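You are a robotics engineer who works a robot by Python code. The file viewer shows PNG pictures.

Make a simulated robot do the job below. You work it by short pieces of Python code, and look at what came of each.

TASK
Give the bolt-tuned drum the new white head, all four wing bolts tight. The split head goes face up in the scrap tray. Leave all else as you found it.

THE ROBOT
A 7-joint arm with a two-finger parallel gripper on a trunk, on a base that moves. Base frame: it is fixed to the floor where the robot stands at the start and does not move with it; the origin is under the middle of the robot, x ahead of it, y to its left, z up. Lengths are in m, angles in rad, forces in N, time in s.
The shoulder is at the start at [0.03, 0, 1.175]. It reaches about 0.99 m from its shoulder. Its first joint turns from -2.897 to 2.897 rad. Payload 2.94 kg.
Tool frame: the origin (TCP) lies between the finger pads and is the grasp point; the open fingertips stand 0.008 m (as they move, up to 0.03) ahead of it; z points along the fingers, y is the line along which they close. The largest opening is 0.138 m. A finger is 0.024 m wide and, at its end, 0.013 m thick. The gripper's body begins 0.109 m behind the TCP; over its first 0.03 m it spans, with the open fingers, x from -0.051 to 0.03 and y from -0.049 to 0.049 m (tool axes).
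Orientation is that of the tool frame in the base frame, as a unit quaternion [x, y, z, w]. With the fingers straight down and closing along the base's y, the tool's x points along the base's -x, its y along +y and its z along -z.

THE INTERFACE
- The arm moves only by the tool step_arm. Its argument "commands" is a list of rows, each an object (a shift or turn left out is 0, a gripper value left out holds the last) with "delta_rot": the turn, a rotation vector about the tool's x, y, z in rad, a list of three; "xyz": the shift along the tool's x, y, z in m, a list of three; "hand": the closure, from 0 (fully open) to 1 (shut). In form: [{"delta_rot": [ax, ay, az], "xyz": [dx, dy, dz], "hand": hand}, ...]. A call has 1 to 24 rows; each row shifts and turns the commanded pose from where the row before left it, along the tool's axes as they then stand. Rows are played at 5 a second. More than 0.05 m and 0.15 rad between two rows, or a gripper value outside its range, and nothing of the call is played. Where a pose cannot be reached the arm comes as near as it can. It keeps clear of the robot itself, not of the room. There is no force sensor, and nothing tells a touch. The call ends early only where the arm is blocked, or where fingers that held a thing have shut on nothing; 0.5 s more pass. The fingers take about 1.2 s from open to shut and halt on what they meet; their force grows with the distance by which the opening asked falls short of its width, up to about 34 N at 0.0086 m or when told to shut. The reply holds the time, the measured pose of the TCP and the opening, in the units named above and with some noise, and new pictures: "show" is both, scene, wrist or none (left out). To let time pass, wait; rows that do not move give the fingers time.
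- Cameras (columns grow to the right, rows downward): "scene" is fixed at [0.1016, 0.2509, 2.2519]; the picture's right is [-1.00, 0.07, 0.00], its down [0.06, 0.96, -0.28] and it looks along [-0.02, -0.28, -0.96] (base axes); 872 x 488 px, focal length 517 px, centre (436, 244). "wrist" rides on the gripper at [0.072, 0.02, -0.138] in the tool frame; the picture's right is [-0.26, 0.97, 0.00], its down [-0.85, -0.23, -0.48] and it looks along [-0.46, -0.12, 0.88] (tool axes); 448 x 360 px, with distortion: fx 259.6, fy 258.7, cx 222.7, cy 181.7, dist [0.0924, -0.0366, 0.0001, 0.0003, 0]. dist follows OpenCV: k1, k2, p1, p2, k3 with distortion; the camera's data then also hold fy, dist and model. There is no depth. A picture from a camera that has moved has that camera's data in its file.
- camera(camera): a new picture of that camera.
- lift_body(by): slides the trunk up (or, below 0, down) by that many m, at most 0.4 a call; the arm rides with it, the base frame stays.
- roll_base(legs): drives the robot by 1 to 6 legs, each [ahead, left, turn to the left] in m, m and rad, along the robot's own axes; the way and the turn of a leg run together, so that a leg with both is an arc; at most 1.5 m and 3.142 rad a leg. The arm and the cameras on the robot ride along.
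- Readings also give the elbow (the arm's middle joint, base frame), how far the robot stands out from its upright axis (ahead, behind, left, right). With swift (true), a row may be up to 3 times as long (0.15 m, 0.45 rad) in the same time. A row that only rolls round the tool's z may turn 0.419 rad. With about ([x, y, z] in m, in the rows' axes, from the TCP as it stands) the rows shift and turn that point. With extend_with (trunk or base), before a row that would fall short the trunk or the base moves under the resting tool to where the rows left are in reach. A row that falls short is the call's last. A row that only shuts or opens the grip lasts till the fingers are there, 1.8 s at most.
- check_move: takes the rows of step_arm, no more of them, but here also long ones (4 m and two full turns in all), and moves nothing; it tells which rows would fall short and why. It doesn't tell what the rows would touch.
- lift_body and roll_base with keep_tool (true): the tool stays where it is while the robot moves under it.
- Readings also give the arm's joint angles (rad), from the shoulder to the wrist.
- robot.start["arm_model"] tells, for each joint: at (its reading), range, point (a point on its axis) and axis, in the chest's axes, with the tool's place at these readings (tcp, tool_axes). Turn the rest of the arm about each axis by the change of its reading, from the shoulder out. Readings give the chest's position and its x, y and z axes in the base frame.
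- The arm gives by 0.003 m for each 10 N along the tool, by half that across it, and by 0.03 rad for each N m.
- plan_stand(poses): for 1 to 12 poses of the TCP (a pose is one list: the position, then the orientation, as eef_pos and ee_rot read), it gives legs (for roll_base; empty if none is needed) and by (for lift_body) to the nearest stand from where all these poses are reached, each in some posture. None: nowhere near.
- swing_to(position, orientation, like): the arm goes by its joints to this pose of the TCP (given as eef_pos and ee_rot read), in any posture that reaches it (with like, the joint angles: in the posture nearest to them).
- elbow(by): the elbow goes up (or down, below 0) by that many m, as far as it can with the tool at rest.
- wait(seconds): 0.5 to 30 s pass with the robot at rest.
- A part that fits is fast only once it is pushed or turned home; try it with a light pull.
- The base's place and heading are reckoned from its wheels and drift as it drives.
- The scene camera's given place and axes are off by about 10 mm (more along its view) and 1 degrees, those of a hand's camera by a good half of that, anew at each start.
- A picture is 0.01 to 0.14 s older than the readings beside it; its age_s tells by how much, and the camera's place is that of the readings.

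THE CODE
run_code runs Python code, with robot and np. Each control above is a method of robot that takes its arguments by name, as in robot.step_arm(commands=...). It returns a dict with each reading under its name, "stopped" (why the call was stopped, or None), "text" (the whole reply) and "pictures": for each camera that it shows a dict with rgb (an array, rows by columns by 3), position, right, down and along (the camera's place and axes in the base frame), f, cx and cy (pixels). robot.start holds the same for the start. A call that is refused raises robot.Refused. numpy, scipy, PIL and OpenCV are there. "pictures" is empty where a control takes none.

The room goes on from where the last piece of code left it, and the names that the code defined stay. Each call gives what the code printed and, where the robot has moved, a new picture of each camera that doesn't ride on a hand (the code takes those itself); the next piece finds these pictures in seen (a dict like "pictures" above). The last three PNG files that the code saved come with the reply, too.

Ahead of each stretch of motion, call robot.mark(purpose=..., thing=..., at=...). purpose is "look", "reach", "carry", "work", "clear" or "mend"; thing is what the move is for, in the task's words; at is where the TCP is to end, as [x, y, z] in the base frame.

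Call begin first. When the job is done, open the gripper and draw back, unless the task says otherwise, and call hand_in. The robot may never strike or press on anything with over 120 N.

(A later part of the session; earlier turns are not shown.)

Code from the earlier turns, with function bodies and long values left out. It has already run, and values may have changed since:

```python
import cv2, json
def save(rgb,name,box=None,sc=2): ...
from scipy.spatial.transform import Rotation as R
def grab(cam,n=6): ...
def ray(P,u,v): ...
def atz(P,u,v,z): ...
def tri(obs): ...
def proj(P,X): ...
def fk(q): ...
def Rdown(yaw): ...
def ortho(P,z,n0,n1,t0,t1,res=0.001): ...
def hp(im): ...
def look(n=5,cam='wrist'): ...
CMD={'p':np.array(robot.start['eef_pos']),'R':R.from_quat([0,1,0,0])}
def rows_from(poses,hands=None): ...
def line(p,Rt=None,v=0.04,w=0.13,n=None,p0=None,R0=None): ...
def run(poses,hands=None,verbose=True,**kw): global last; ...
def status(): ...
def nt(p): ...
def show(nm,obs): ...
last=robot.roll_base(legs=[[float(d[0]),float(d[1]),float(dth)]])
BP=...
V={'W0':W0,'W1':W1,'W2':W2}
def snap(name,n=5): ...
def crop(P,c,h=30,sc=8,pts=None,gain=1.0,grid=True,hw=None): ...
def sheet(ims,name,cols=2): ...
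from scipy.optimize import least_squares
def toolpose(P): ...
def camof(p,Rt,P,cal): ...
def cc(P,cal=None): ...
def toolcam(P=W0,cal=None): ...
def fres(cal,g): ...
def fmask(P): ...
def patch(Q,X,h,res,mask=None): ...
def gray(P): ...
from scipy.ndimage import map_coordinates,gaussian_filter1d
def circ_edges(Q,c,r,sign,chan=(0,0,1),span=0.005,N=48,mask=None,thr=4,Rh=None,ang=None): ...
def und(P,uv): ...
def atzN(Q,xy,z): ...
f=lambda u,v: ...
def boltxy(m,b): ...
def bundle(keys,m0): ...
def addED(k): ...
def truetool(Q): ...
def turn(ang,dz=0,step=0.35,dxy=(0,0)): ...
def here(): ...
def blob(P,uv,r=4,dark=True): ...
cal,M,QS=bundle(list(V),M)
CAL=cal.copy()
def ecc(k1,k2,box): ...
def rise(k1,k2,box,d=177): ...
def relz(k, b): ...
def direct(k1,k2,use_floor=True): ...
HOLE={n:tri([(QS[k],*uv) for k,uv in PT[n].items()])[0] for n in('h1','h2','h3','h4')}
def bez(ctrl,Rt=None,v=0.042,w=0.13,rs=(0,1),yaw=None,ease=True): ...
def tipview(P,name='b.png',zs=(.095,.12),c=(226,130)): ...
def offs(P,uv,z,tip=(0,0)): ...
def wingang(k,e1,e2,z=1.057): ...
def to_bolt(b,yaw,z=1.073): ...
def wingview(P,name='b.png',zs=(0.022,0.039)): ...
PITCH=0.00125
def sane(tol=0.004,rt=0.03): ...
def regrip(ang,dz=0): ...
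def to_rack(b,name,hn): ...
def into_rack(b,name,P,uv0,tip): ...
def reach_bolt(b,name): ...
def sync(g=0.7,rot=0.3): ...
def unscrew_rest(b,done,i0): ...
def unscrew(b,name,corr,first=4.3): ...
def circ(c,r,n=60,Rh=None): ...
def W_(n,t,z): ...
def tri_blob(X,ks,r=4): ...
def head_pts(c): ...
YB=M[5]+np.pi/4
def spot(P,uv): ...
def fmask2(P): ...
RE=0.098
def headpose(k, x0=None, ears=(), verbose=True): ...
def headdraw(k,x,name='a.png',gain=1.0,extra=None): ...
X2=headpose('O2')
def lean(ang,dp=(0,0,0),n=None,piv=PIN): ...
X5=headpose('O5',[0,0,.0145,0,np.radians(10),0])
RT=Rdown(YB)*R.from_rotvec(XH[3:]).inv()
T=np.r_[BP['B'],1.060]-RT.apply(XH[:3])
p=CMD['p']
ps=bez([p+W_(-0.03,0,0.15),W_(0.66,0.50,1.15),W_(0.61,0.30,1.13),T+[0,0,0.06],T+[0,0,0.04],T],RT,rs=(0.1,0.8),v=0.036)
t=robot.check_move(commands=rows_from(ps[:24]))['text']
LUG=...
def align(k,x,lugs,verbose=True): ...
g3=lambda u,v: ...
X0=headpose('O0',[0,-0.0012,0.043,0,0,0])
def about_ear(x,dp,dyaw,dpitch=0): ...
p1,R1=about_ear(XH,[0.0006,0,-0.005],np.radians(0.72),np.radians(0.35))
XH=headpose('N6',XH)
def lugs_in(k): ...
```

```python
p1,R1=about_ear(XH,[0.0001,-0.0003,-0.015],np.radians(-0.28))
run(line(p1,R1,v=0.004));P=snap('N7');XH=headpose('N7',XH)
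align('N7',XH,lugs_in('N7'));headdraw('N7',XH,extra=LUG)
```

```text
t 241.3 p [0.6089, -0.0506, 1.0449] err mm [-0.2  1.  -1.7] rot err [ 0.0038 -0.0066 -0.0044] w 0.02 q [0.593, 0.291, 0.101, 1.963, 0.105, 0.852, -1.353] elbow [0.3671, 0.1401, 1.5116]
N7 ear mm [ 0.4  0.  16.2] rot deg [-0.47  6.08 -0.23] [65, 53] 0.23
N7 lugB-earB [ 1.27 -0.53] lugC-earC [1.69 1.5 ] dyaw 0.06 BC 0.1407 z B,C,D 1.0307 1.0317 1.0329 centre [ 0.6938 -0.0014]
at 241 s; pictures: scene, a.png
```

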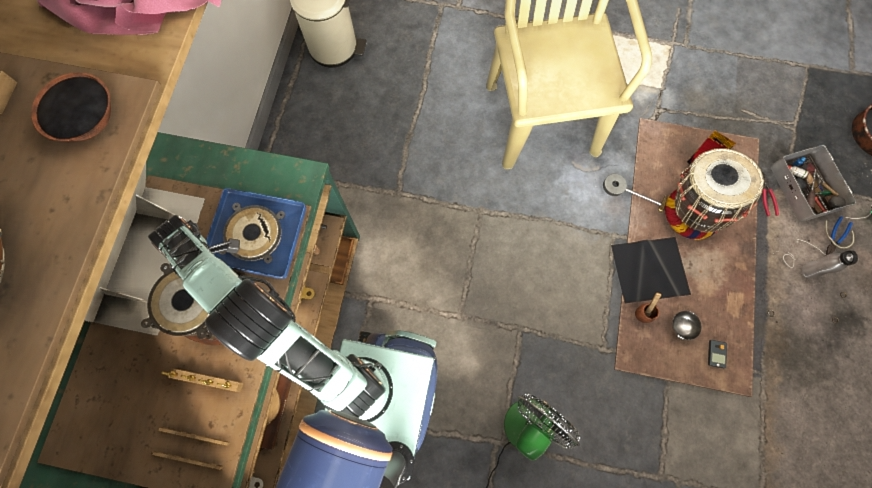

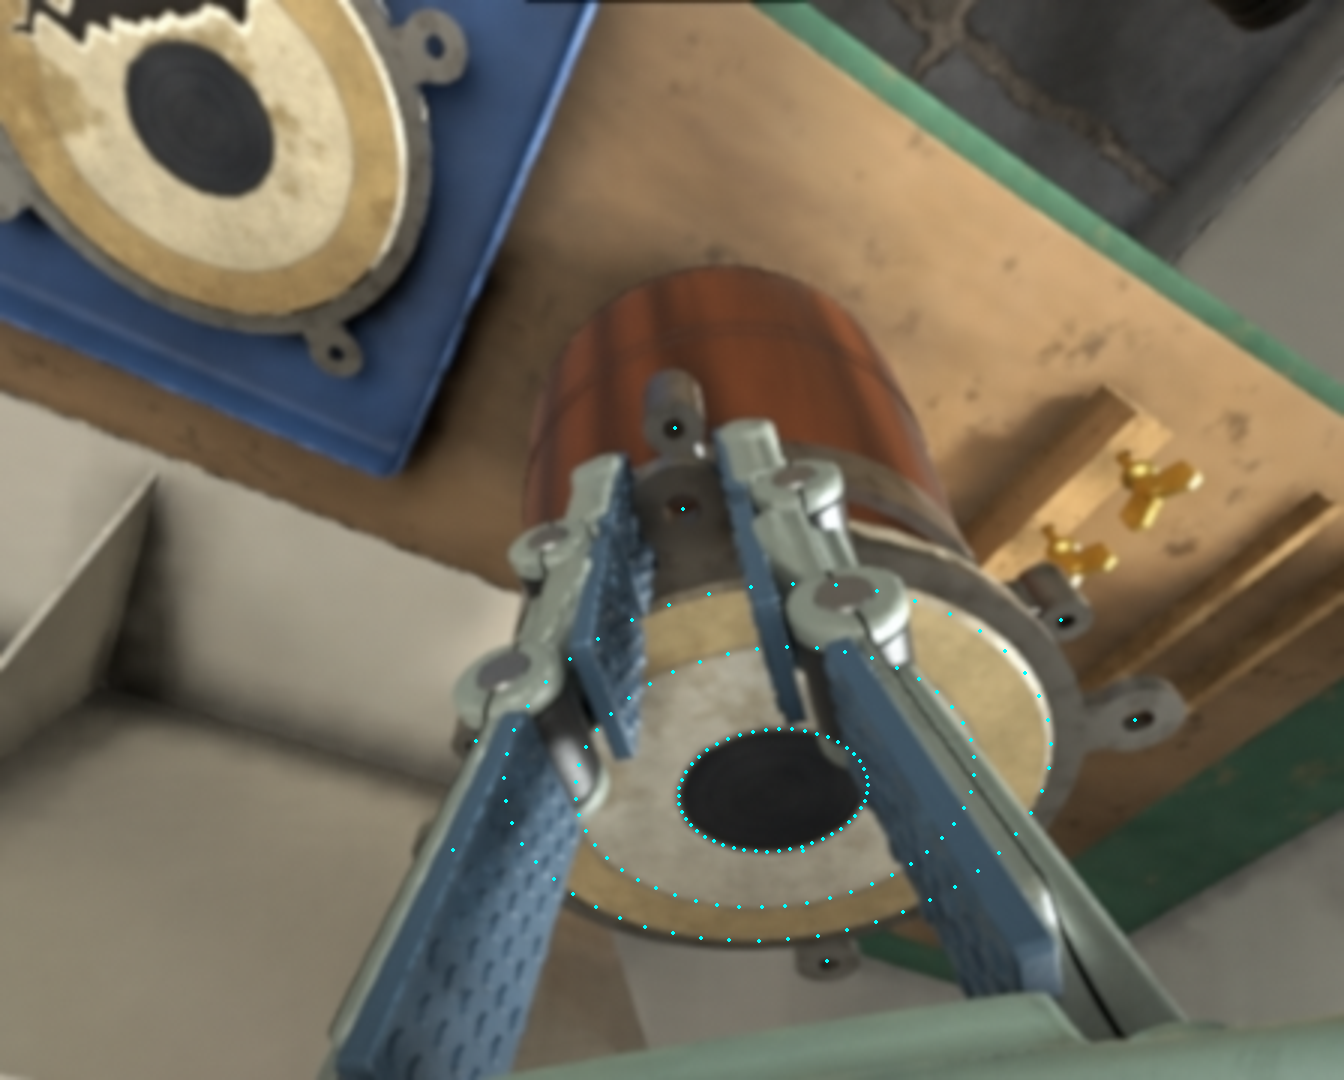

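```python
run([(CMD['p']+[0.0005,-0.0007,-0.0007],CMD['R'])]);P=snap('N8');XH=headpose('N8',XH);align('N8',XH,lugs_in('N8'))
robot.mark(purpose='clear',thing='new white head',at=[*map(float,BP['B']),1.10])
run(here(),[0.72]);P=snap('N9');sync()
sheet([crop(P,(228,160),35,9,gain=1.5),crop(P,(365,222),35,9,gain=1.3)],'b.png',2)
X9=headpose('N9',XH);align('N9',X9,lugs_in('N9'));headdraw('N9',X9,extra=LUG)
```

```text
t 241.6 p [0.6089, -0.0507, 1.0449] err mm [-0.7  1.6 -1. ] rot err [ 0.0027 -0.0027 -0.0025] w 0.02 q [0.592, 0.291, 0.101, 1.96, 0.103, 0.855, -1.351] elbow [0.3642, 0.1425, 1.5134]
N8 ear mm [ 0.4  0.  16.2] rot deg [-0.47  6.09 -0.24] [65, 53] 0.22
N8 lugB-earB [ 1.27 -0.46] lugC-earC [1.67 1.28] dyaw 0.03 BC 0.1404 z B,C,D 1.0307 1.0315 1.0321 centre [ 0.6941 -0.002 ]
t 242.4 p [0.6087, -0.0521, 1.0448] err mm [-0.9  0.2 -1.1] rot err [ 0.0027 -0.0027 -0.0025] w 0.039 q [0.593, 0.295, 0.101, 1.96, 0.103, 0.852, -1.354] elbow [0.368, 0.1381, 1.5093]
N9 ear mm [-0.7  0.  15.6] rot deg [-0.61  6.31 -0.72] [64, 55] 0.23
N9 lugB-earB [ 0.69 -0.04] lugC-earC [2.27 1.82] dyaw -0.42 BC 0.1408 z B,C,D 1.0309 1.0313 1.0314 centre [ 0.6939 -0.0026]
at 242 s; pictures: scene, b.png, a.png
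```

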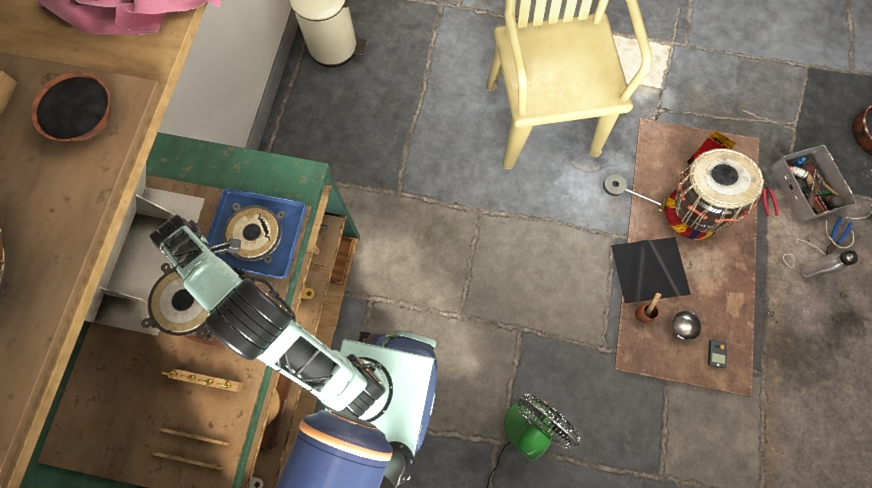

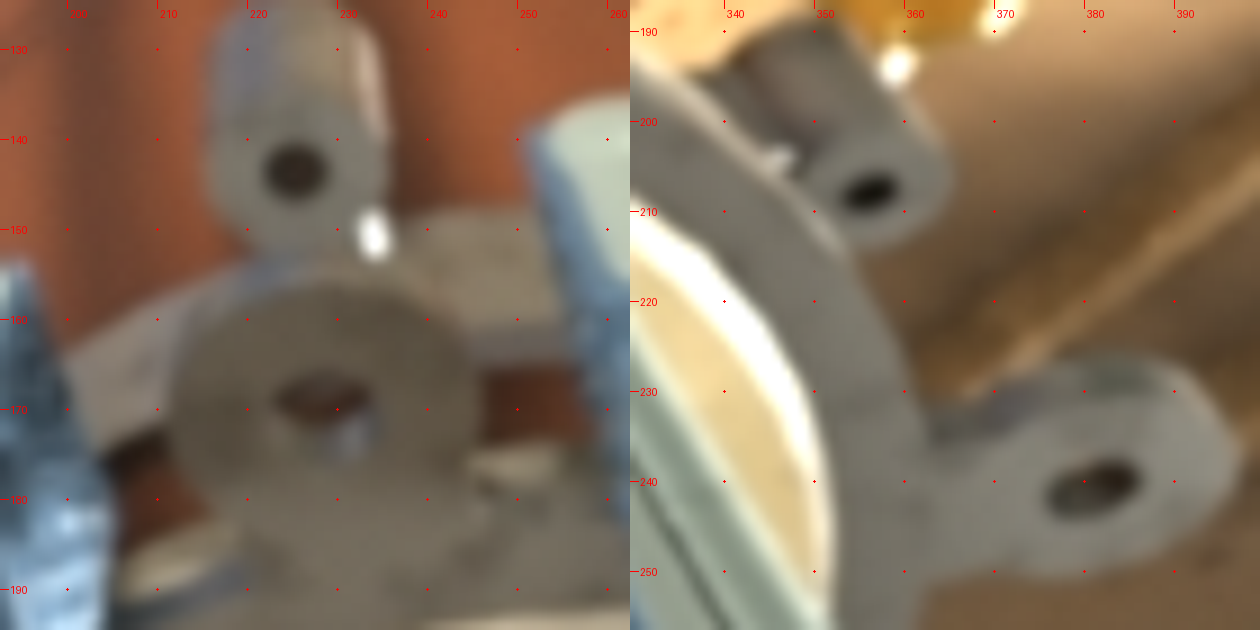

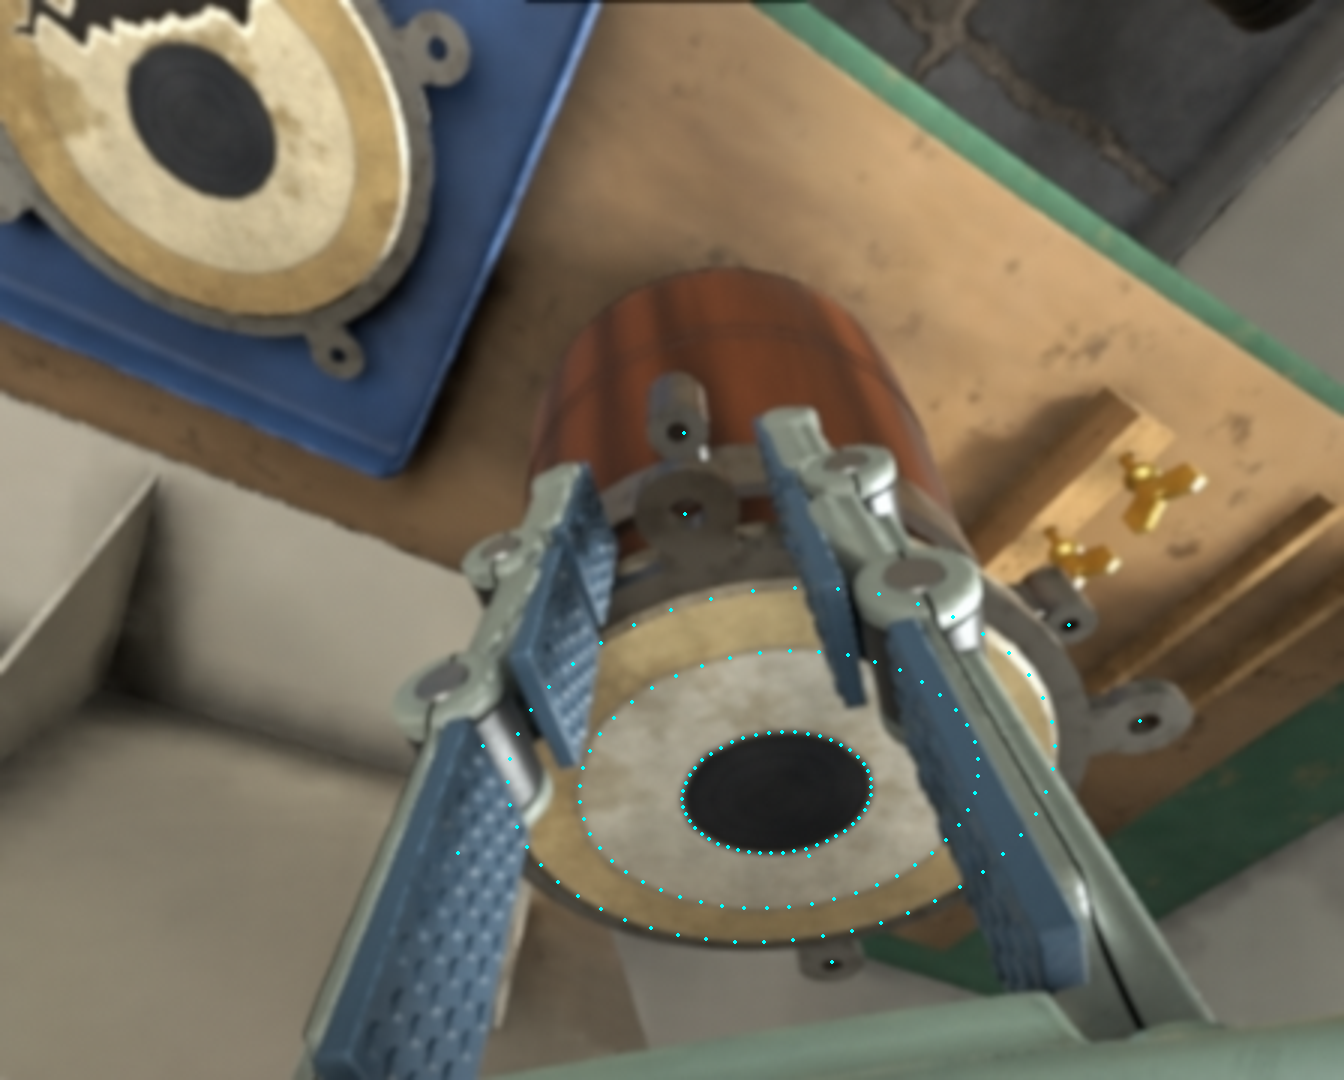

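```python
def el(k,ear,lug,b):
    Q=cc(k);e=atz(Q,*ear,1.031)[:2];l=atz(Q,*lug,0.99)[:2];r=(BP[b]-M[:2])/RE;t_=np.array([-r[1],r[0]]);print(k,b,'ear-lug radial,tangential mm',np.round([(e-l)@r*1e3,(e-l)@t_*1e3],2),'lug-BP',np.round((l-BP[b])*1e3,1))
el('N9',(228.6,171),(225.4,143.6),'B');el('N9',(381,240.8),(356.3,208),'C')
el('O1',(228.2,170.3),(226.8,147.5),'B');el('O0',(225,154.3),(224.1,136.2),'B');el('O2',f(972,627),f(906,547),'C');el('O0',g3(1098,680),g3(1037,603),'C')
```

```text
N9 B ear-lug radial,tangential mm [ 0.38 -0.87] lug-BP [ 0.2 -1.7]
N9 C ear-lug radial,tangential mm [0.79 0.95] lug-BP [0.2 0.6]
O1 B ear-lug radial,tangential mm [ 0.1  -0.22] lug-BP [-0.6 -0.7]
O0 B ear-lug radial,tangential mm [-0.18 -0.2 ] lug-BP [-0.2  0.4]
O2 C ear-lug radial,tangential mm [-0.01  0.98] lug-BP [-0.8  1. ]
O0 C ear-lug radial,tangential mm [0.01 0.31] lug-BP [-0.7  2.1]
at 242 s; pictures: none, as the robot has not moved
```

```python
BP0={b:BP[b].copy() for b in BP};M0=M.copy()
for b in BP:BP[b]=BP0[b]+[0.0002,-0.0008]
M[:2]+=[0.0002,-0.0008]
def fetch(b,name,hn,zup=1.14):
    h=HOLE[hn];p=CMD['p'];T=np.r_[h[:2],0.886]
    ps=bez([p-CMD['R'].apply([0,0,0.07]),[*p[:2],zup],[*h[:2],zup+0.03],[*h[:2],zup],[*h[:2],1.05],T],Rdown(-0.28),rs=(0.15,0.8),v=0.046,w=0.145)
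    t=robot.check_move(commands=rows_from(ps))['text']
    if 'every row' not in t: print(t);return
    robot.mark(purpose='reach',thing=name,at=[float(x) for x in T])
    run(ps,[None]*3+[0.75]*(len(ps)-3));P=snap('f'+b);sync();wingview(P);print(toolpose(P)[0]);return ps
ps=fetch('C','first wing bolt','h1',1.12)
```

```text
t 245.7 p [0.6549, 0.2001, 0.8845] err mm [ 2.1  2.5 -1.5] rot err [-0.0017  0.0023 -0.001 ] w 0.0344 q [0.003, 0.545, 0.204, 2.21, -0.271, 0.41, 0.417] elbow [0.4855, 0.1858, 1.4639]
[0.6541 0.2002 0.8852]
at 246 s; pictures: scene, b.png
```

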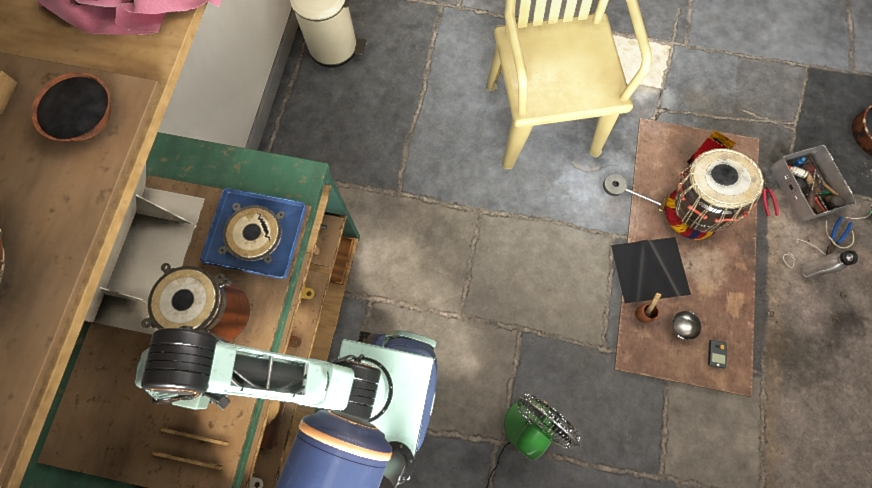

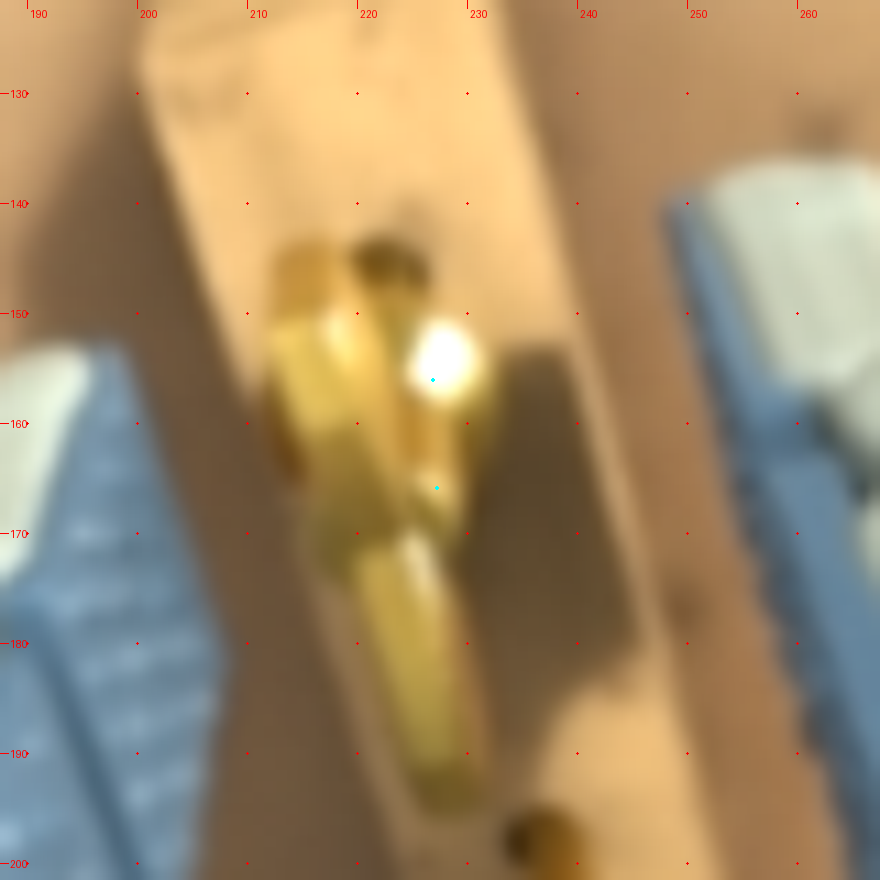

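```python
def tool_at(uv,z):
    o,d=ray(toolcam(),*uv);return o+d*(z-o[2])/d[2]
def wing_off(top,bot): return tool_at((np.array(top)+bot)/2,0.02)-tool_at((226,167),0.02)
def take(b,name,top,bot,yaw,dz=0):
    o=wing_off(top,bot);print(o*1e3);pc=CMD['p']+CMD['R'].apply(o)+[0,0,dz]
    if not(run([(pc,CMD['R'])]*2,[0.8,1.0]) and sane()):return
    snap('g'+b);sync()
    robot.mark(purpose='carry',thing=name,at=[*map(float,BP[b]),1.077])
    p=CMD['p'];up=line([*p[:2],0.93],v=0.016);sv=dict(CMD);CMD['p']=up[-1][0];T=np.r_[BP[b],1.152]
    ps=bez([[*p[:2],1.10],[*p[:2],1.18],[*p[:2],1.19],[*T[:2],1.20],T],Rdown(yaw),rs=(0.05,0.95),v=0.044,w=0.145);CMD.update(sv)
    run(up+ps);P=snap('h'+b);sync();tipview(P);save(P['rgb'],'a.png',None,2);print(toolpose(P)[0],(toolpose(P)[1]*Rdown(yaw).inv()).as_rotvec());return P
P=take('C','first wing bolt',(216,143.3),(228.5,196),-0.28,0.0005)
```

```text
[-1.2499 -2.9657  0.    ]
t 246.5 p [0.6547, 0.1973, 0.8861] err mm [0.3 1.1 0.2] rot err [-0.0012  0.0019 -0.0006] w 0.0093 q [0.012, 0.545, 0.204, 2.21, -0.272, 0.41, 0.41] elbow [0.4891, 0.1875, 1.4646]
t 249.8 p [0.6477, 0.0827, 1.1526] err mm [ 0.1 -0.3  0.6] rot err [-0.0017  0.0023 -0.001 ] w 0.0093 q [0.286, 0.094, 0.176, 1.881, -0.019, 1.168, -0.108] elbow [0.3385, 0.2135, 1.5315]
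[0.6463 0.0817 1.153 ] [-0.0003  0.0014  0.0001]
at 250 s; pictures: scene, b.png, a.png
```

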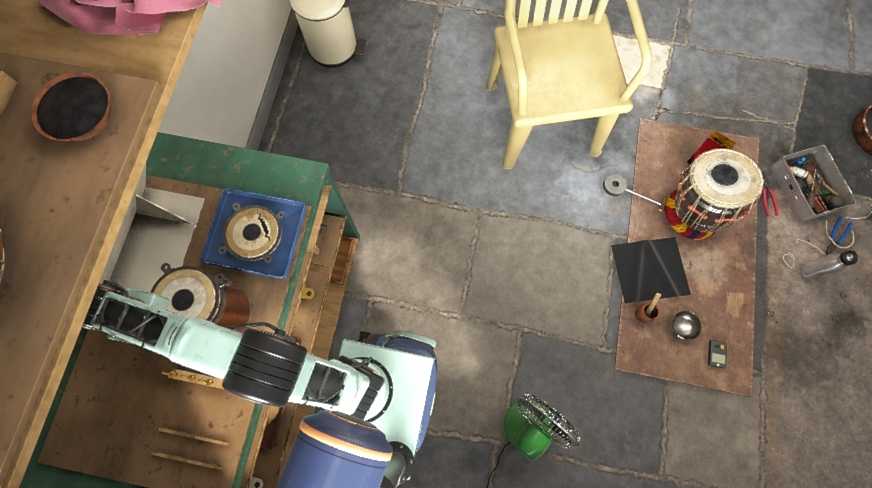

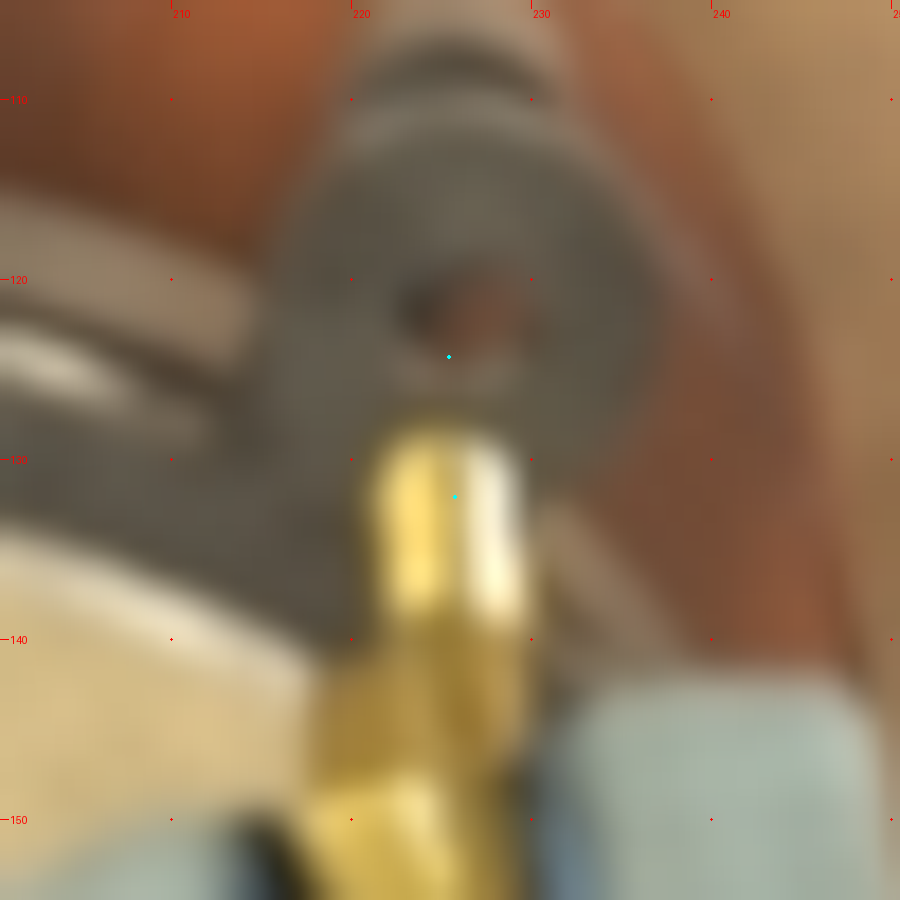

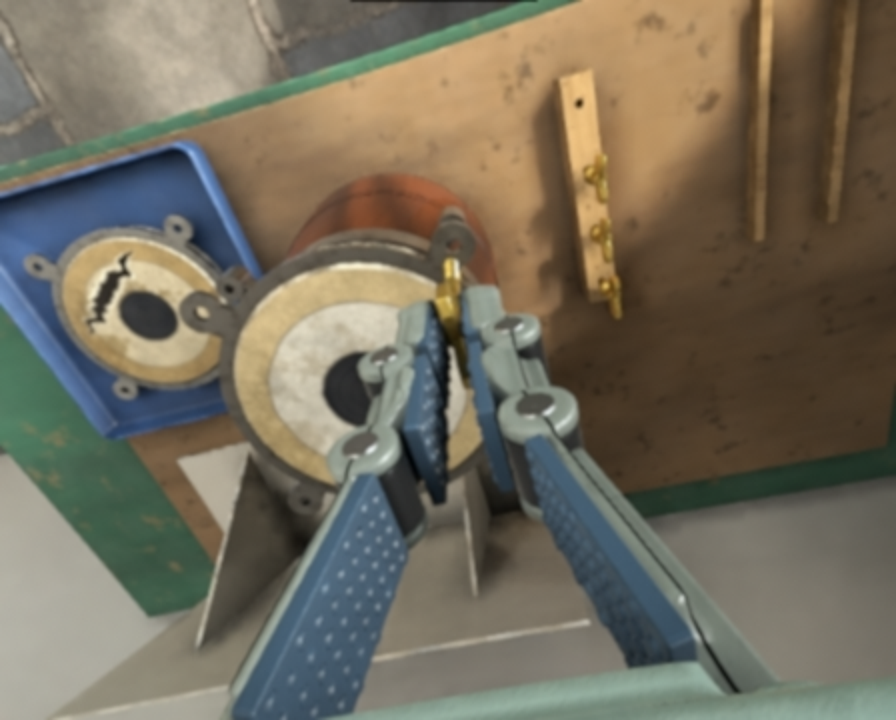

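```python
def feed(b,P,ear,tipuv):
    tp=tool_at(tipuv,0.095)[:2];d=offs(P,ear,1.031,tp);print(tp*1e3,d*1e3)
    p1=CMD['p']+[d[0],d[1],-0.012]
    run([(p1,CMD['R'])]+line([*p1[:2],1.119],p0=p1,v=0.006));P=snap('i'+b)
    if last['eef_pos'][2]>CMD['p'][2]+0.003: print('blocked');tipview(P);return
    run(line([*p1[:2],1.092],v=0.01));P=snap('j'+b);print(toolpose(P)[0])
    sheet([crop(V[k+b],(226,135),25,11,proj(toolcam(),[[0,0,z] for z in(0.095,toolpose(V[k+b])[0][2]-0.99)]),gain=1.3) for k in 'ij'],'b.png',2);return P
P=feed('C',P,(226.2,122.8),(225.1,131.8))
```

```text
[ 0.4693 -0.5247] [  0.1564   1.5337 -27.022 ]
t 251.3 p [0.647, 0.0827, 1.1181] err mm [-0.3 -1.3 -0.9] rot err [-0.0014  0.0017 -0.0008] w 0.0093 q [0.283, 0.124, 0.175, 1.948, -0.026, 1.072, -0.099] elbow [0.3459, 0.2041, 1.5284]
t 252.4 p [0.647, 0.0829, 1.0912] err mm [-0.3 -1.1 -0.8] rot err [-0.0014  0.0017 -0.0008] w 0.0093 q [0.279, 0.155, 0.173, 1.991, -0.033, 0.997, -0.094] elbow [0.3566, 0.2003, 1.5284]
[0.6455 0.084  1.0926]
at 252 s; pictures: scene, b.png
```

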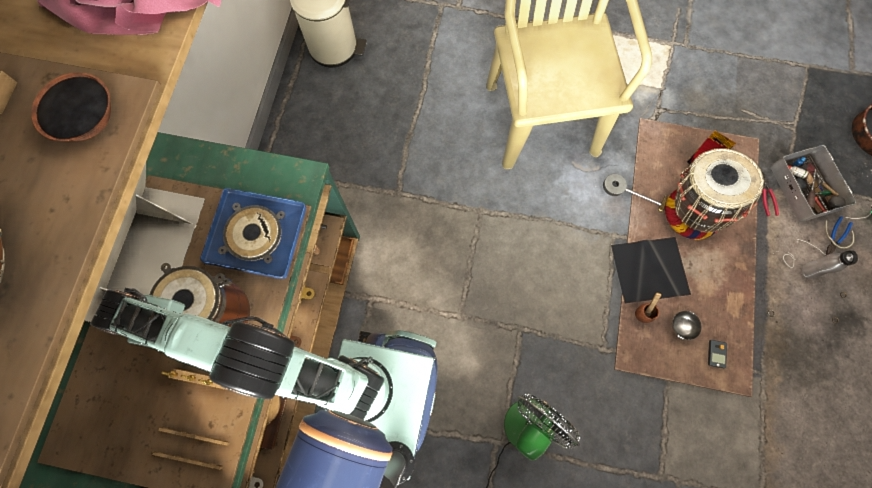

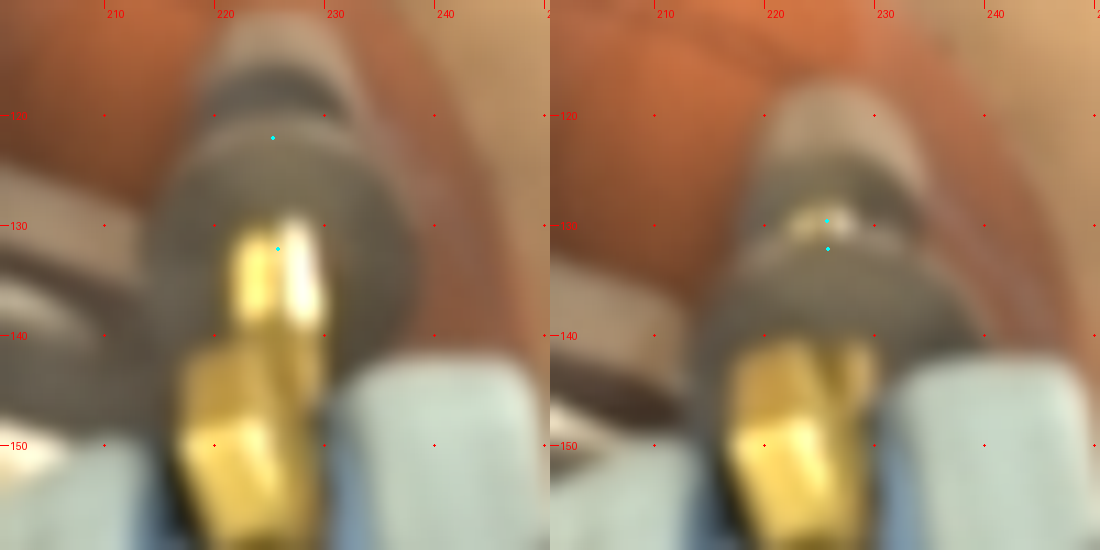

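```python
p1=CMD['p']+CMD['R'].apply([-0.0009,0.0002,0.004])
run([(p1,CMD['R'])]+line([*p1[:2],1.081],p0=p1,v=0.004));P=snap('kC');print(toolpose(P)[0])
if last['eef_pos'][2]<1.0828:
    run(line([*p1[:2],1.075],v=0.003));P=snap('lC');print(toolpose(P)[0])
def lugview(ks): sheet([crop(V[k],(226,160),42,6,proj(toolcam(),[[0,0,z] for z in(toolpose(V[k])[0][2]-0.99,)]),gain=1.3,hw=30) for k in ks],'b.png',min(4,len(ks)))
lugview([k for k in('kC','lC','W16') if k in V])
```

```text
t 253.3 p [0.6481, 0.082, 1.0787] err mm [-0.2 -1.9 -2.3] rot err [-0.0017 -0.0003 -0.0008] w 0.0093 q [0.278, 0.173, 0.171, 2.005, -0.035, 0.963, -0.094] elbow [0.358, 0.1944, 1.5208]
[0.6463 0.0822 1.0803]
t 254.2 p [0.6476, 0.0819, 1.0763] err mm [-0.7 -2.   1.3] rot err [-0.0017 -0.0003 -0.0008] w 0.0093 q [0.276, 0.178, 0.171, 2.014, -0.038, 0.951, -0.089] elbow [0.3636, 0.193, 1.525]
[0.6444 0.0827 1.0772]
at 254 s; pictures: scene, b.png
```

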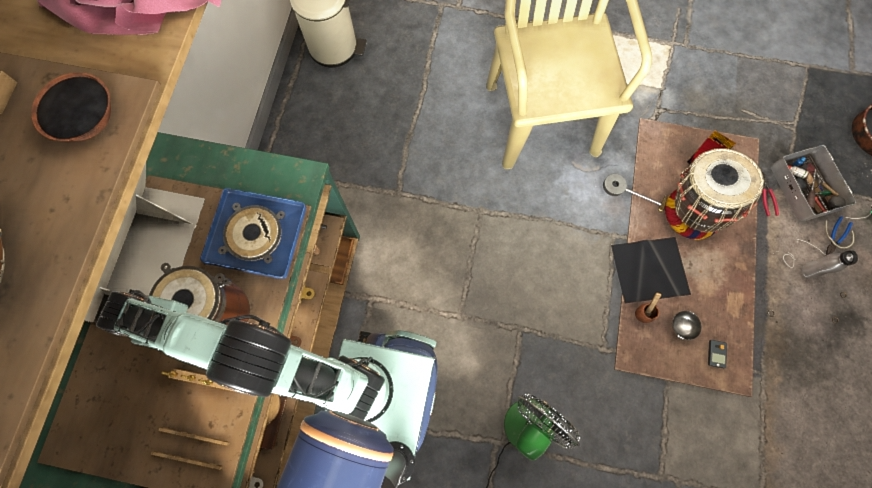

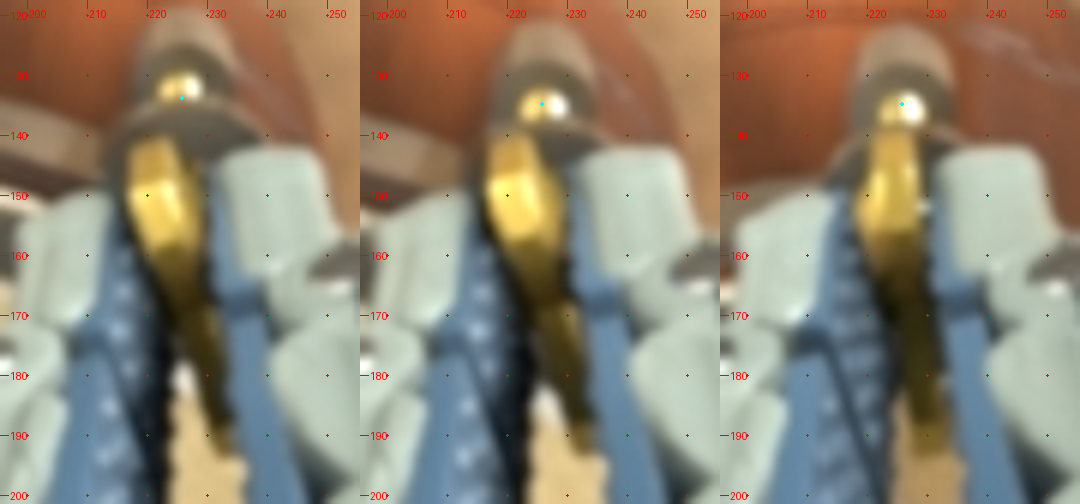

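```python
robot.mark(purpose='work',thing='first wing bolt',at=[*map(float,BP['C']),1.072])
ps=turn(-3.35,0,0.38,(-0.001,-0.0006));print(robot.check_move(commands=rows_from(ps))['text'])
run(ps);snap('tC1');print(last['text'])
def state(k,b): p,Rt=toolpose(V[k]);print(k,'rel',relz(k,b),'p',p,'yawerr',round((Rt*V[k]['cmd']['R'].inv()).as_rotvec()[2],4),'w',V[k]['w'])
state('lC','C');state('tC1','C');lugview(['lC','tC1','W17'])
```

```text
every row is in reach
t 257.1 p [0.6467, 0.0822, 1.0749] err mm [-0.6 -1.1 -0.1] rot err [ 0.0022 -0.001  -0.0068] w 0.0093 q [-0.616, 0.251, -0.836, 2.011, 0.23, 0.972, 3.014] elbow [0.3916, 0.2546, 1.5192]
time_s: 257.1
eef_pos: [0.6467, 0.0822, 1.0749]
ee_rot: [0.969, -0.245, 0.0, -0.001]
grip_width: 0.0093
joint angles: [-0.616, 0.251, -0.836, 2.011, 0.23, 0.972, 3.014]
elbow: [0.3916, 0.2546, 1.5192]
joints allow a turn about the tool's z of: [0.873, -6.283]
trunk travel left (down, up): [-0.395, 0.059]
robot x, y, heading: [0.2515, 0.2465, -0.285]
stands out: [0.521, 0.283, 0.283, 0.283]
chest position: [0.2483, 0.2502, 1.174]
chest axes: [[0.9597, -0.2809, 0.0004], [0.2809, 0.9597, -0.0002], [-0.0003, 0.0004, 1.0]]
lC rel [-0.78 -0.29 42.68] p [0.6444 0.0827 1.0772] yawerr 0.0009 w 0.0093
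tC1 rel [ 0.7  -0.97 42.52] p [0.6471 0.0813 1.0764] yawerr -0.005 w 0.0093
at 257 s; pictures: scene, b.png
```

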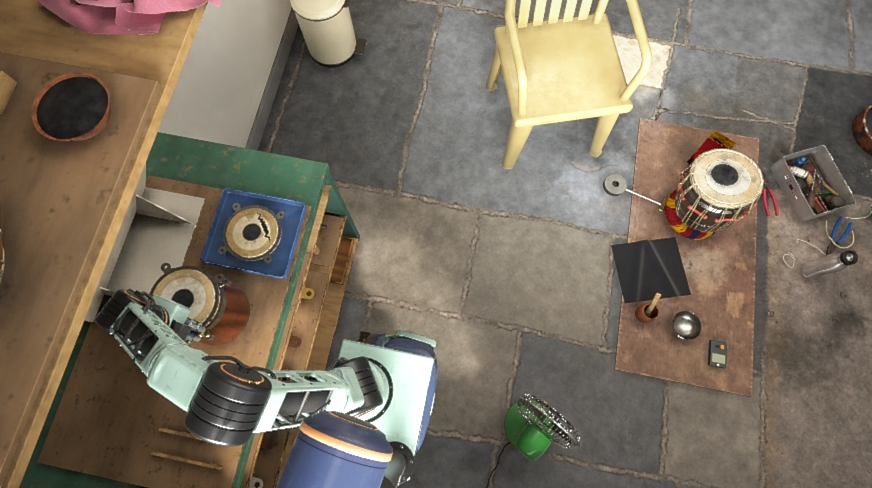

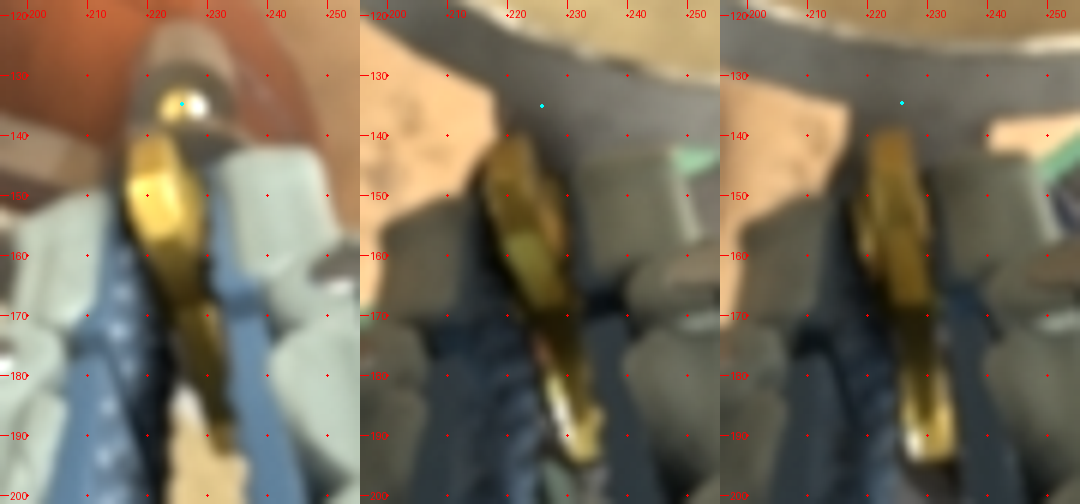

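```python
def cw_stroke(b,i,done,ang=2*np.pi):
    sync(0.6,0)
    if not(regrip(2*np.pi,float(np.clip(1.0768-PITCH*done-CMD['p'][2],-.002,.002))) and sane()):return False
    snap('s'+b+str(i))
    ok=run(turn(-ang,-PITCH*ang/6.283-0.0003,0.40)) and sane();snap('t'+b+str(i));state('s'+b+str(i),b);state('t'+b+str(i),b)
    if ang>6.2:print('sink',direct('s'+b+str(i),'t'+b+str(i))[0][0])
    return ok
def direct(k1,k2):
    Q1=cc(k1);p,Rt=toolpose(V[k2]);m=fmask(V[k1])
    def prep(k): g=gray(V[k]);return cv2.GaussianBlur(g,(0,0),1)-cv2.GaussianBlur(g,(0,0),5)
    g1,g2=prep(k1),prep(k2);m=cv2.erode(m,np.ones((15,15),np.uint8))
    vv,uu=np.mgrid[10:350:2,10:438:2];uv=np.stack([uu.ravel(),vv.ravel()],1);uv=uv[m[uv[:,1],uv[:,0]]>0];xy=und(V[k1],uv)
    Xs=atzN(Q1,xy,M[2]);sk=np.linalg.norm(Xs[:,:2]-M[:2],axis=1)<0.069;X=Xs[sk];U=uv[sk];I=g1[U[:,1],U[:,0]]
    def res(d):
        w=proj(camof(p+d[:3],R.from_rotvec(d[3:])*Rt,V[k2],CAL),X)
        return np.r_[(map_coordinates(g2,[w[:,1],w[:,0]],order=1,output=float)-I)/0.02,d[3:]/0.003]
    o=least_squares(res,np.zeros(6),x_scale=1e-3,loss='soft_l1')
    return [[np.round((p+o.x[:3]-toolpose(V[k1])[0])*1e3,2)]]
if cw_stroke('C',2,0.53): cw_stroke('C',3,1.53)
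lugview([k for k in('sC2','tC2','sC3','tC3') if k in V])
```

```text
t 263.6 p [0.6474, 0.082, 1.0752] err mm [ 0.4 -0.4 -0.9] rot err [-0.0026 -0.004  -0.0024] w 0.0093 q [0.33, 0.182, 0.229, 2.019, -0.051, 0.941, -3.011] elbow [0.3622, 0.19, 1.5238]
t 267.6 p [0.6465, 0.0822, 1.0733] err mm [-0.5 -0.2 -1.3] rot err [-0.0002 -0.0025  0.002 ] w 0.0093 q [-0.607, 0.25, -0.826, 2.021, 0.227, 0.958, 3.011] elbow [0.3935, 0.2541, 1.5184]
sC2 rel [ 0.23 -1.07 40.56] p [0.6465 0.0815 1.0747] yawerr -0.0002 w 0.0093
tC2 rel [ 0.48 -0.94 39.61] p [0.6477 0.0823 1.073 ] yawerr 0.0018 w 0.0093
sink [ 0.02  0.03 -0.99]
t 273.8 p [0.6473, 0.0828, 1.0749] err mm [0.2 0.5 0. ] rot err [0.0027 0.0009 0.0039] w 0.0093 q [0.298, 0.185, 0.195, 2.016, -0.042, 0.948, -3.025] elbow [0.3664, 0.1925, 1.5255]
t 277.9 p [0.6466, 0.0816, 1.0735] err mm [-0.5 -0.7  0.2] rot err [ 0.0061 -0.002   0.0039] w 0.0093 q [-0.621, 0.257, -0.845, 2.018, 0.239, 0.965, 2.997] elbow [0.3914, 0.2573, 1.5192]
sC3 rel [ 0.25 -1.01 40.71] p [0.6476 0.0821 1.0749] yawerr 0.0051 w 0.0093
tC3 rel [ 0.1  -1.05 39.62] p [0.6467 0.0829 1.0734] yawerr 0.0056 w 0.0093
sink [-0.1  -0.05 -1.02]
at 278 s; pictures: scene, b.png
```

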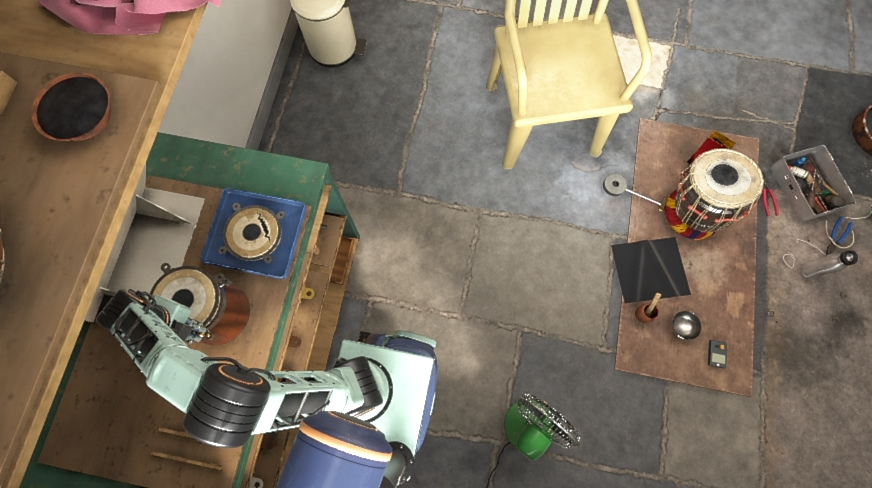

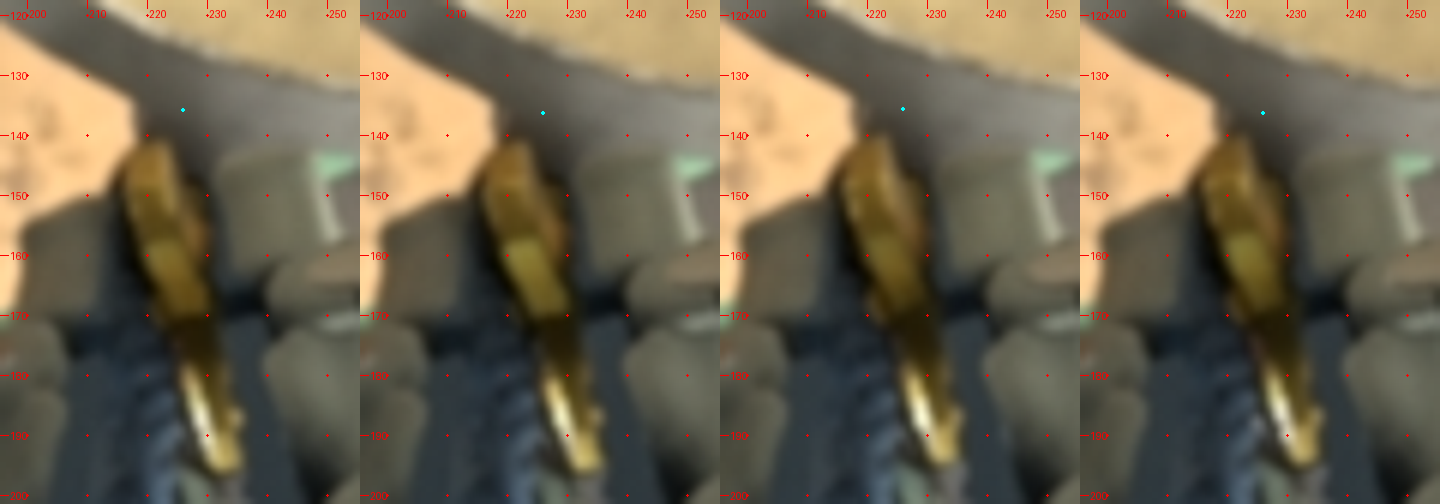

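```python
PITCH=0.0011
def resist(k):
    e1=(toolpose(V[k])[1]*V[k]['cmd']['R'].inv()).as_rotvec()[2];e2=(V[k]['R']*V[k]['cmd']['R'].inv()).as_rotvec()[2];return (e1+e2)/2
if cw_stroke('C',4,2.53,4.7):
    print(resist('tC4'))
    if resist('tC4')<0.01 and last['grip_width']<0.0100:
        run(turn(-(2*np.pi-4.7),-0.0003,0.32));snap('tC4b');state('tC4b','C');print(resist('tC4b'),direct('sC4','tC4b'))
lugview([k for k in('sC4','tC4','tC4b') if k in V])
```

```text
t 283.9 p [0.6464, 0.0819, 1.0732] err mm [-0.4 -0.4 -0.8] rot err [-0.0031  0.0024  0.0039] w 0.0093 q [0.312, 0.185, 0.213, 2.018, -0.052, 0.944, -3.014] elbow [0.3611, 0.1948, 1.5212]
t 286.7 p [0.6458, 0.0828, 1.0713] err mm [-1.   0.5 -1.6] rot err [-0.0004 -0.0033 -0.0008] w 0.0093 q [-0.148, 0.188, -0.298, 2.021, 0.068, 0.939, 1.578] elbow [0.3728, 0.2173, 1.5219]
sC4 rel [-0.16 -0.78 39.43] p [0.6459 0.0817 1.0736] yawerr 0.0063 w 0.0093
tC4 rel [-0.43 -0.42 38.4 ] p [0.6472 0.0821 1.0728] yawerr -0.0013 w 0.0093
-0.0010112650650749156
t 288.5 p [0.6458, 0.0829, 1.071] err mm [-1.   0.6 -1.6] rot err [ 0.0003 -0.0006 -0.0004] w 0.0093 q [-0.593, 0.251, -0.808, 2.019, 0.223, 0.958, 3.016] elbow [0.394, 0.2531, 1.5183]
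tC4b rel [ 0.01 -0.82 38.56] p [0.6464 0.0819 1.0727] yawerr 0.0005 w 0.0093
1.665552418870844e-05 [[array([-0.01, -0.09, -0.98])]]
at 289 s; pictures: scene, b.png
```

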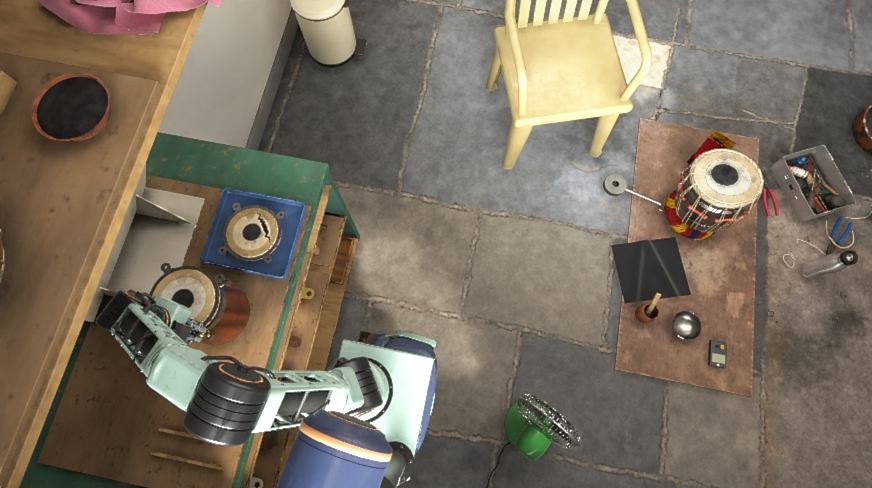

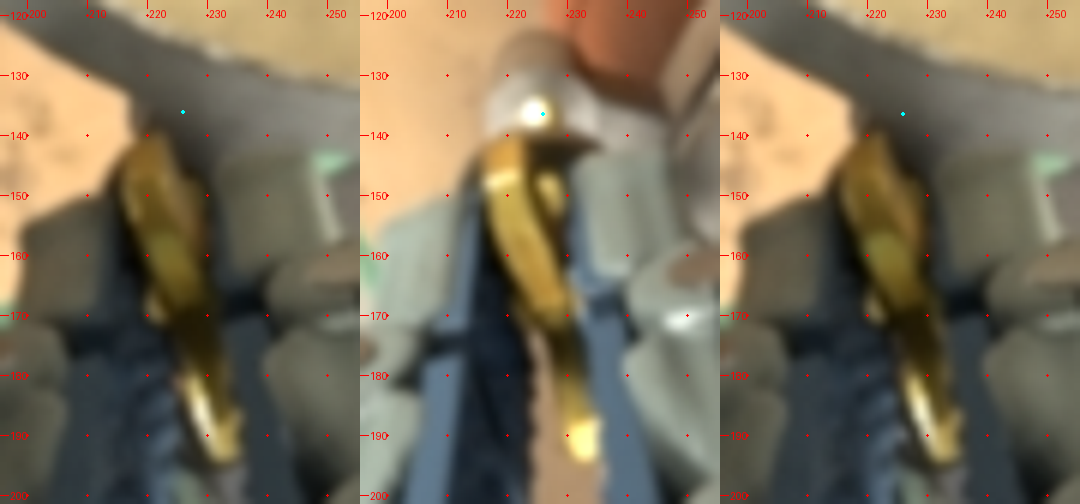

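```python
def snug(b,ang,step,maxang,thr=0.011):
    w0=last['grip_width']
    while ang+step<=maxang:
        ok=run(turn(-step,-PITCH*step/6.283,0.3),verbose=False);ang+=step;k='u%s%.2f'%(b,ang);snap(k,2);r=resist(k)
        print(round(ang,2),'resist',round(r,4),'w',last['grip_width'],'p',last['eef_pos'])
        if not ok or r>thr or last['grip_width']>w0+0.0007:break
    return ang,k
if cw_stroke('C',5,3.53,0.75):
    ang,k=snug('C',0.75,0.25,4.3)
    state(k,'C');lugview(['sC5','tC5',k]);save(V[k]['rgb'],'a.png',None,2)
```

```text
t 294.6 p [0.6472, 0.0824, 1.0695] err mm [ 0.8  0.  -3.4] rot err [ 0.0013  0.0033 -0.0024] w 0.0093 q [0.328, 0.192, 0.227, 2.018, -0.052, 0.942, -3.009] elbow [0.3632, 0.1877, 1.5196]
t 295.4 p [0.647, 0.0823, 1.0693] err mm [ 0.6 -0.1 -3.2] rot err [0.0043 0.0015 0.0015] w 0.0093 q [0.255, 0.188, 0.143, 2.019, -0.03, 0.939, -2.285] elbow [0.3665, 0.1937, 1.5209]
sC5 rel [ 0.45 -0.93 37.2 ] p [0.6462 0.0822 1.0703] yawerr -0.0026 w 0.0093
tC5 rel [-0.2  -1.23 36.69] p [0.646  0.0819 1.0712] yawerr 0.0004 w 0.0093
1.0 resist 0.001 w 0.0093 p [0.647, 0.0823, 1.0693]
1.25 resist -0.0008 w 0.0093 p [0.647, 0.0823, 1.0693]
1.5 resist 0.0024 w 0.0093 p [0.6469, 0.0823, 1.0692]
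1.75 resist 0.003 w 0.0093 p [0.6468, 0.0824, 1.0692]
2.0 resist -0.002 w 0.0093 p [0.6468, 0.0825, 1.0691]
2.25 resist -0.0011 w 0.0093 p [0.6467, 0.0826, 1.0691]
2.5 resist -0.0019 w 0.0093 p [0.6467, 0.0826, 1.069]
2.75 resist 0.0065 w 0.0097 p [0.647, 0.0827, 1.069]
3.0 resist 0.0099 w 0.0097 p [0.647, 0.0826, 1.0691]
3.25 resist 0.0326 w 0.0105 p [0.6494, 0.0828, 1.0704]
uC3.25 rel [ 2.06  0.98 36.5 ] p [0.6488 0.0832 1.0699] yawerr 0.0319 w 0.0105
at 301 s; pictures: scene, b.png, a.png
```

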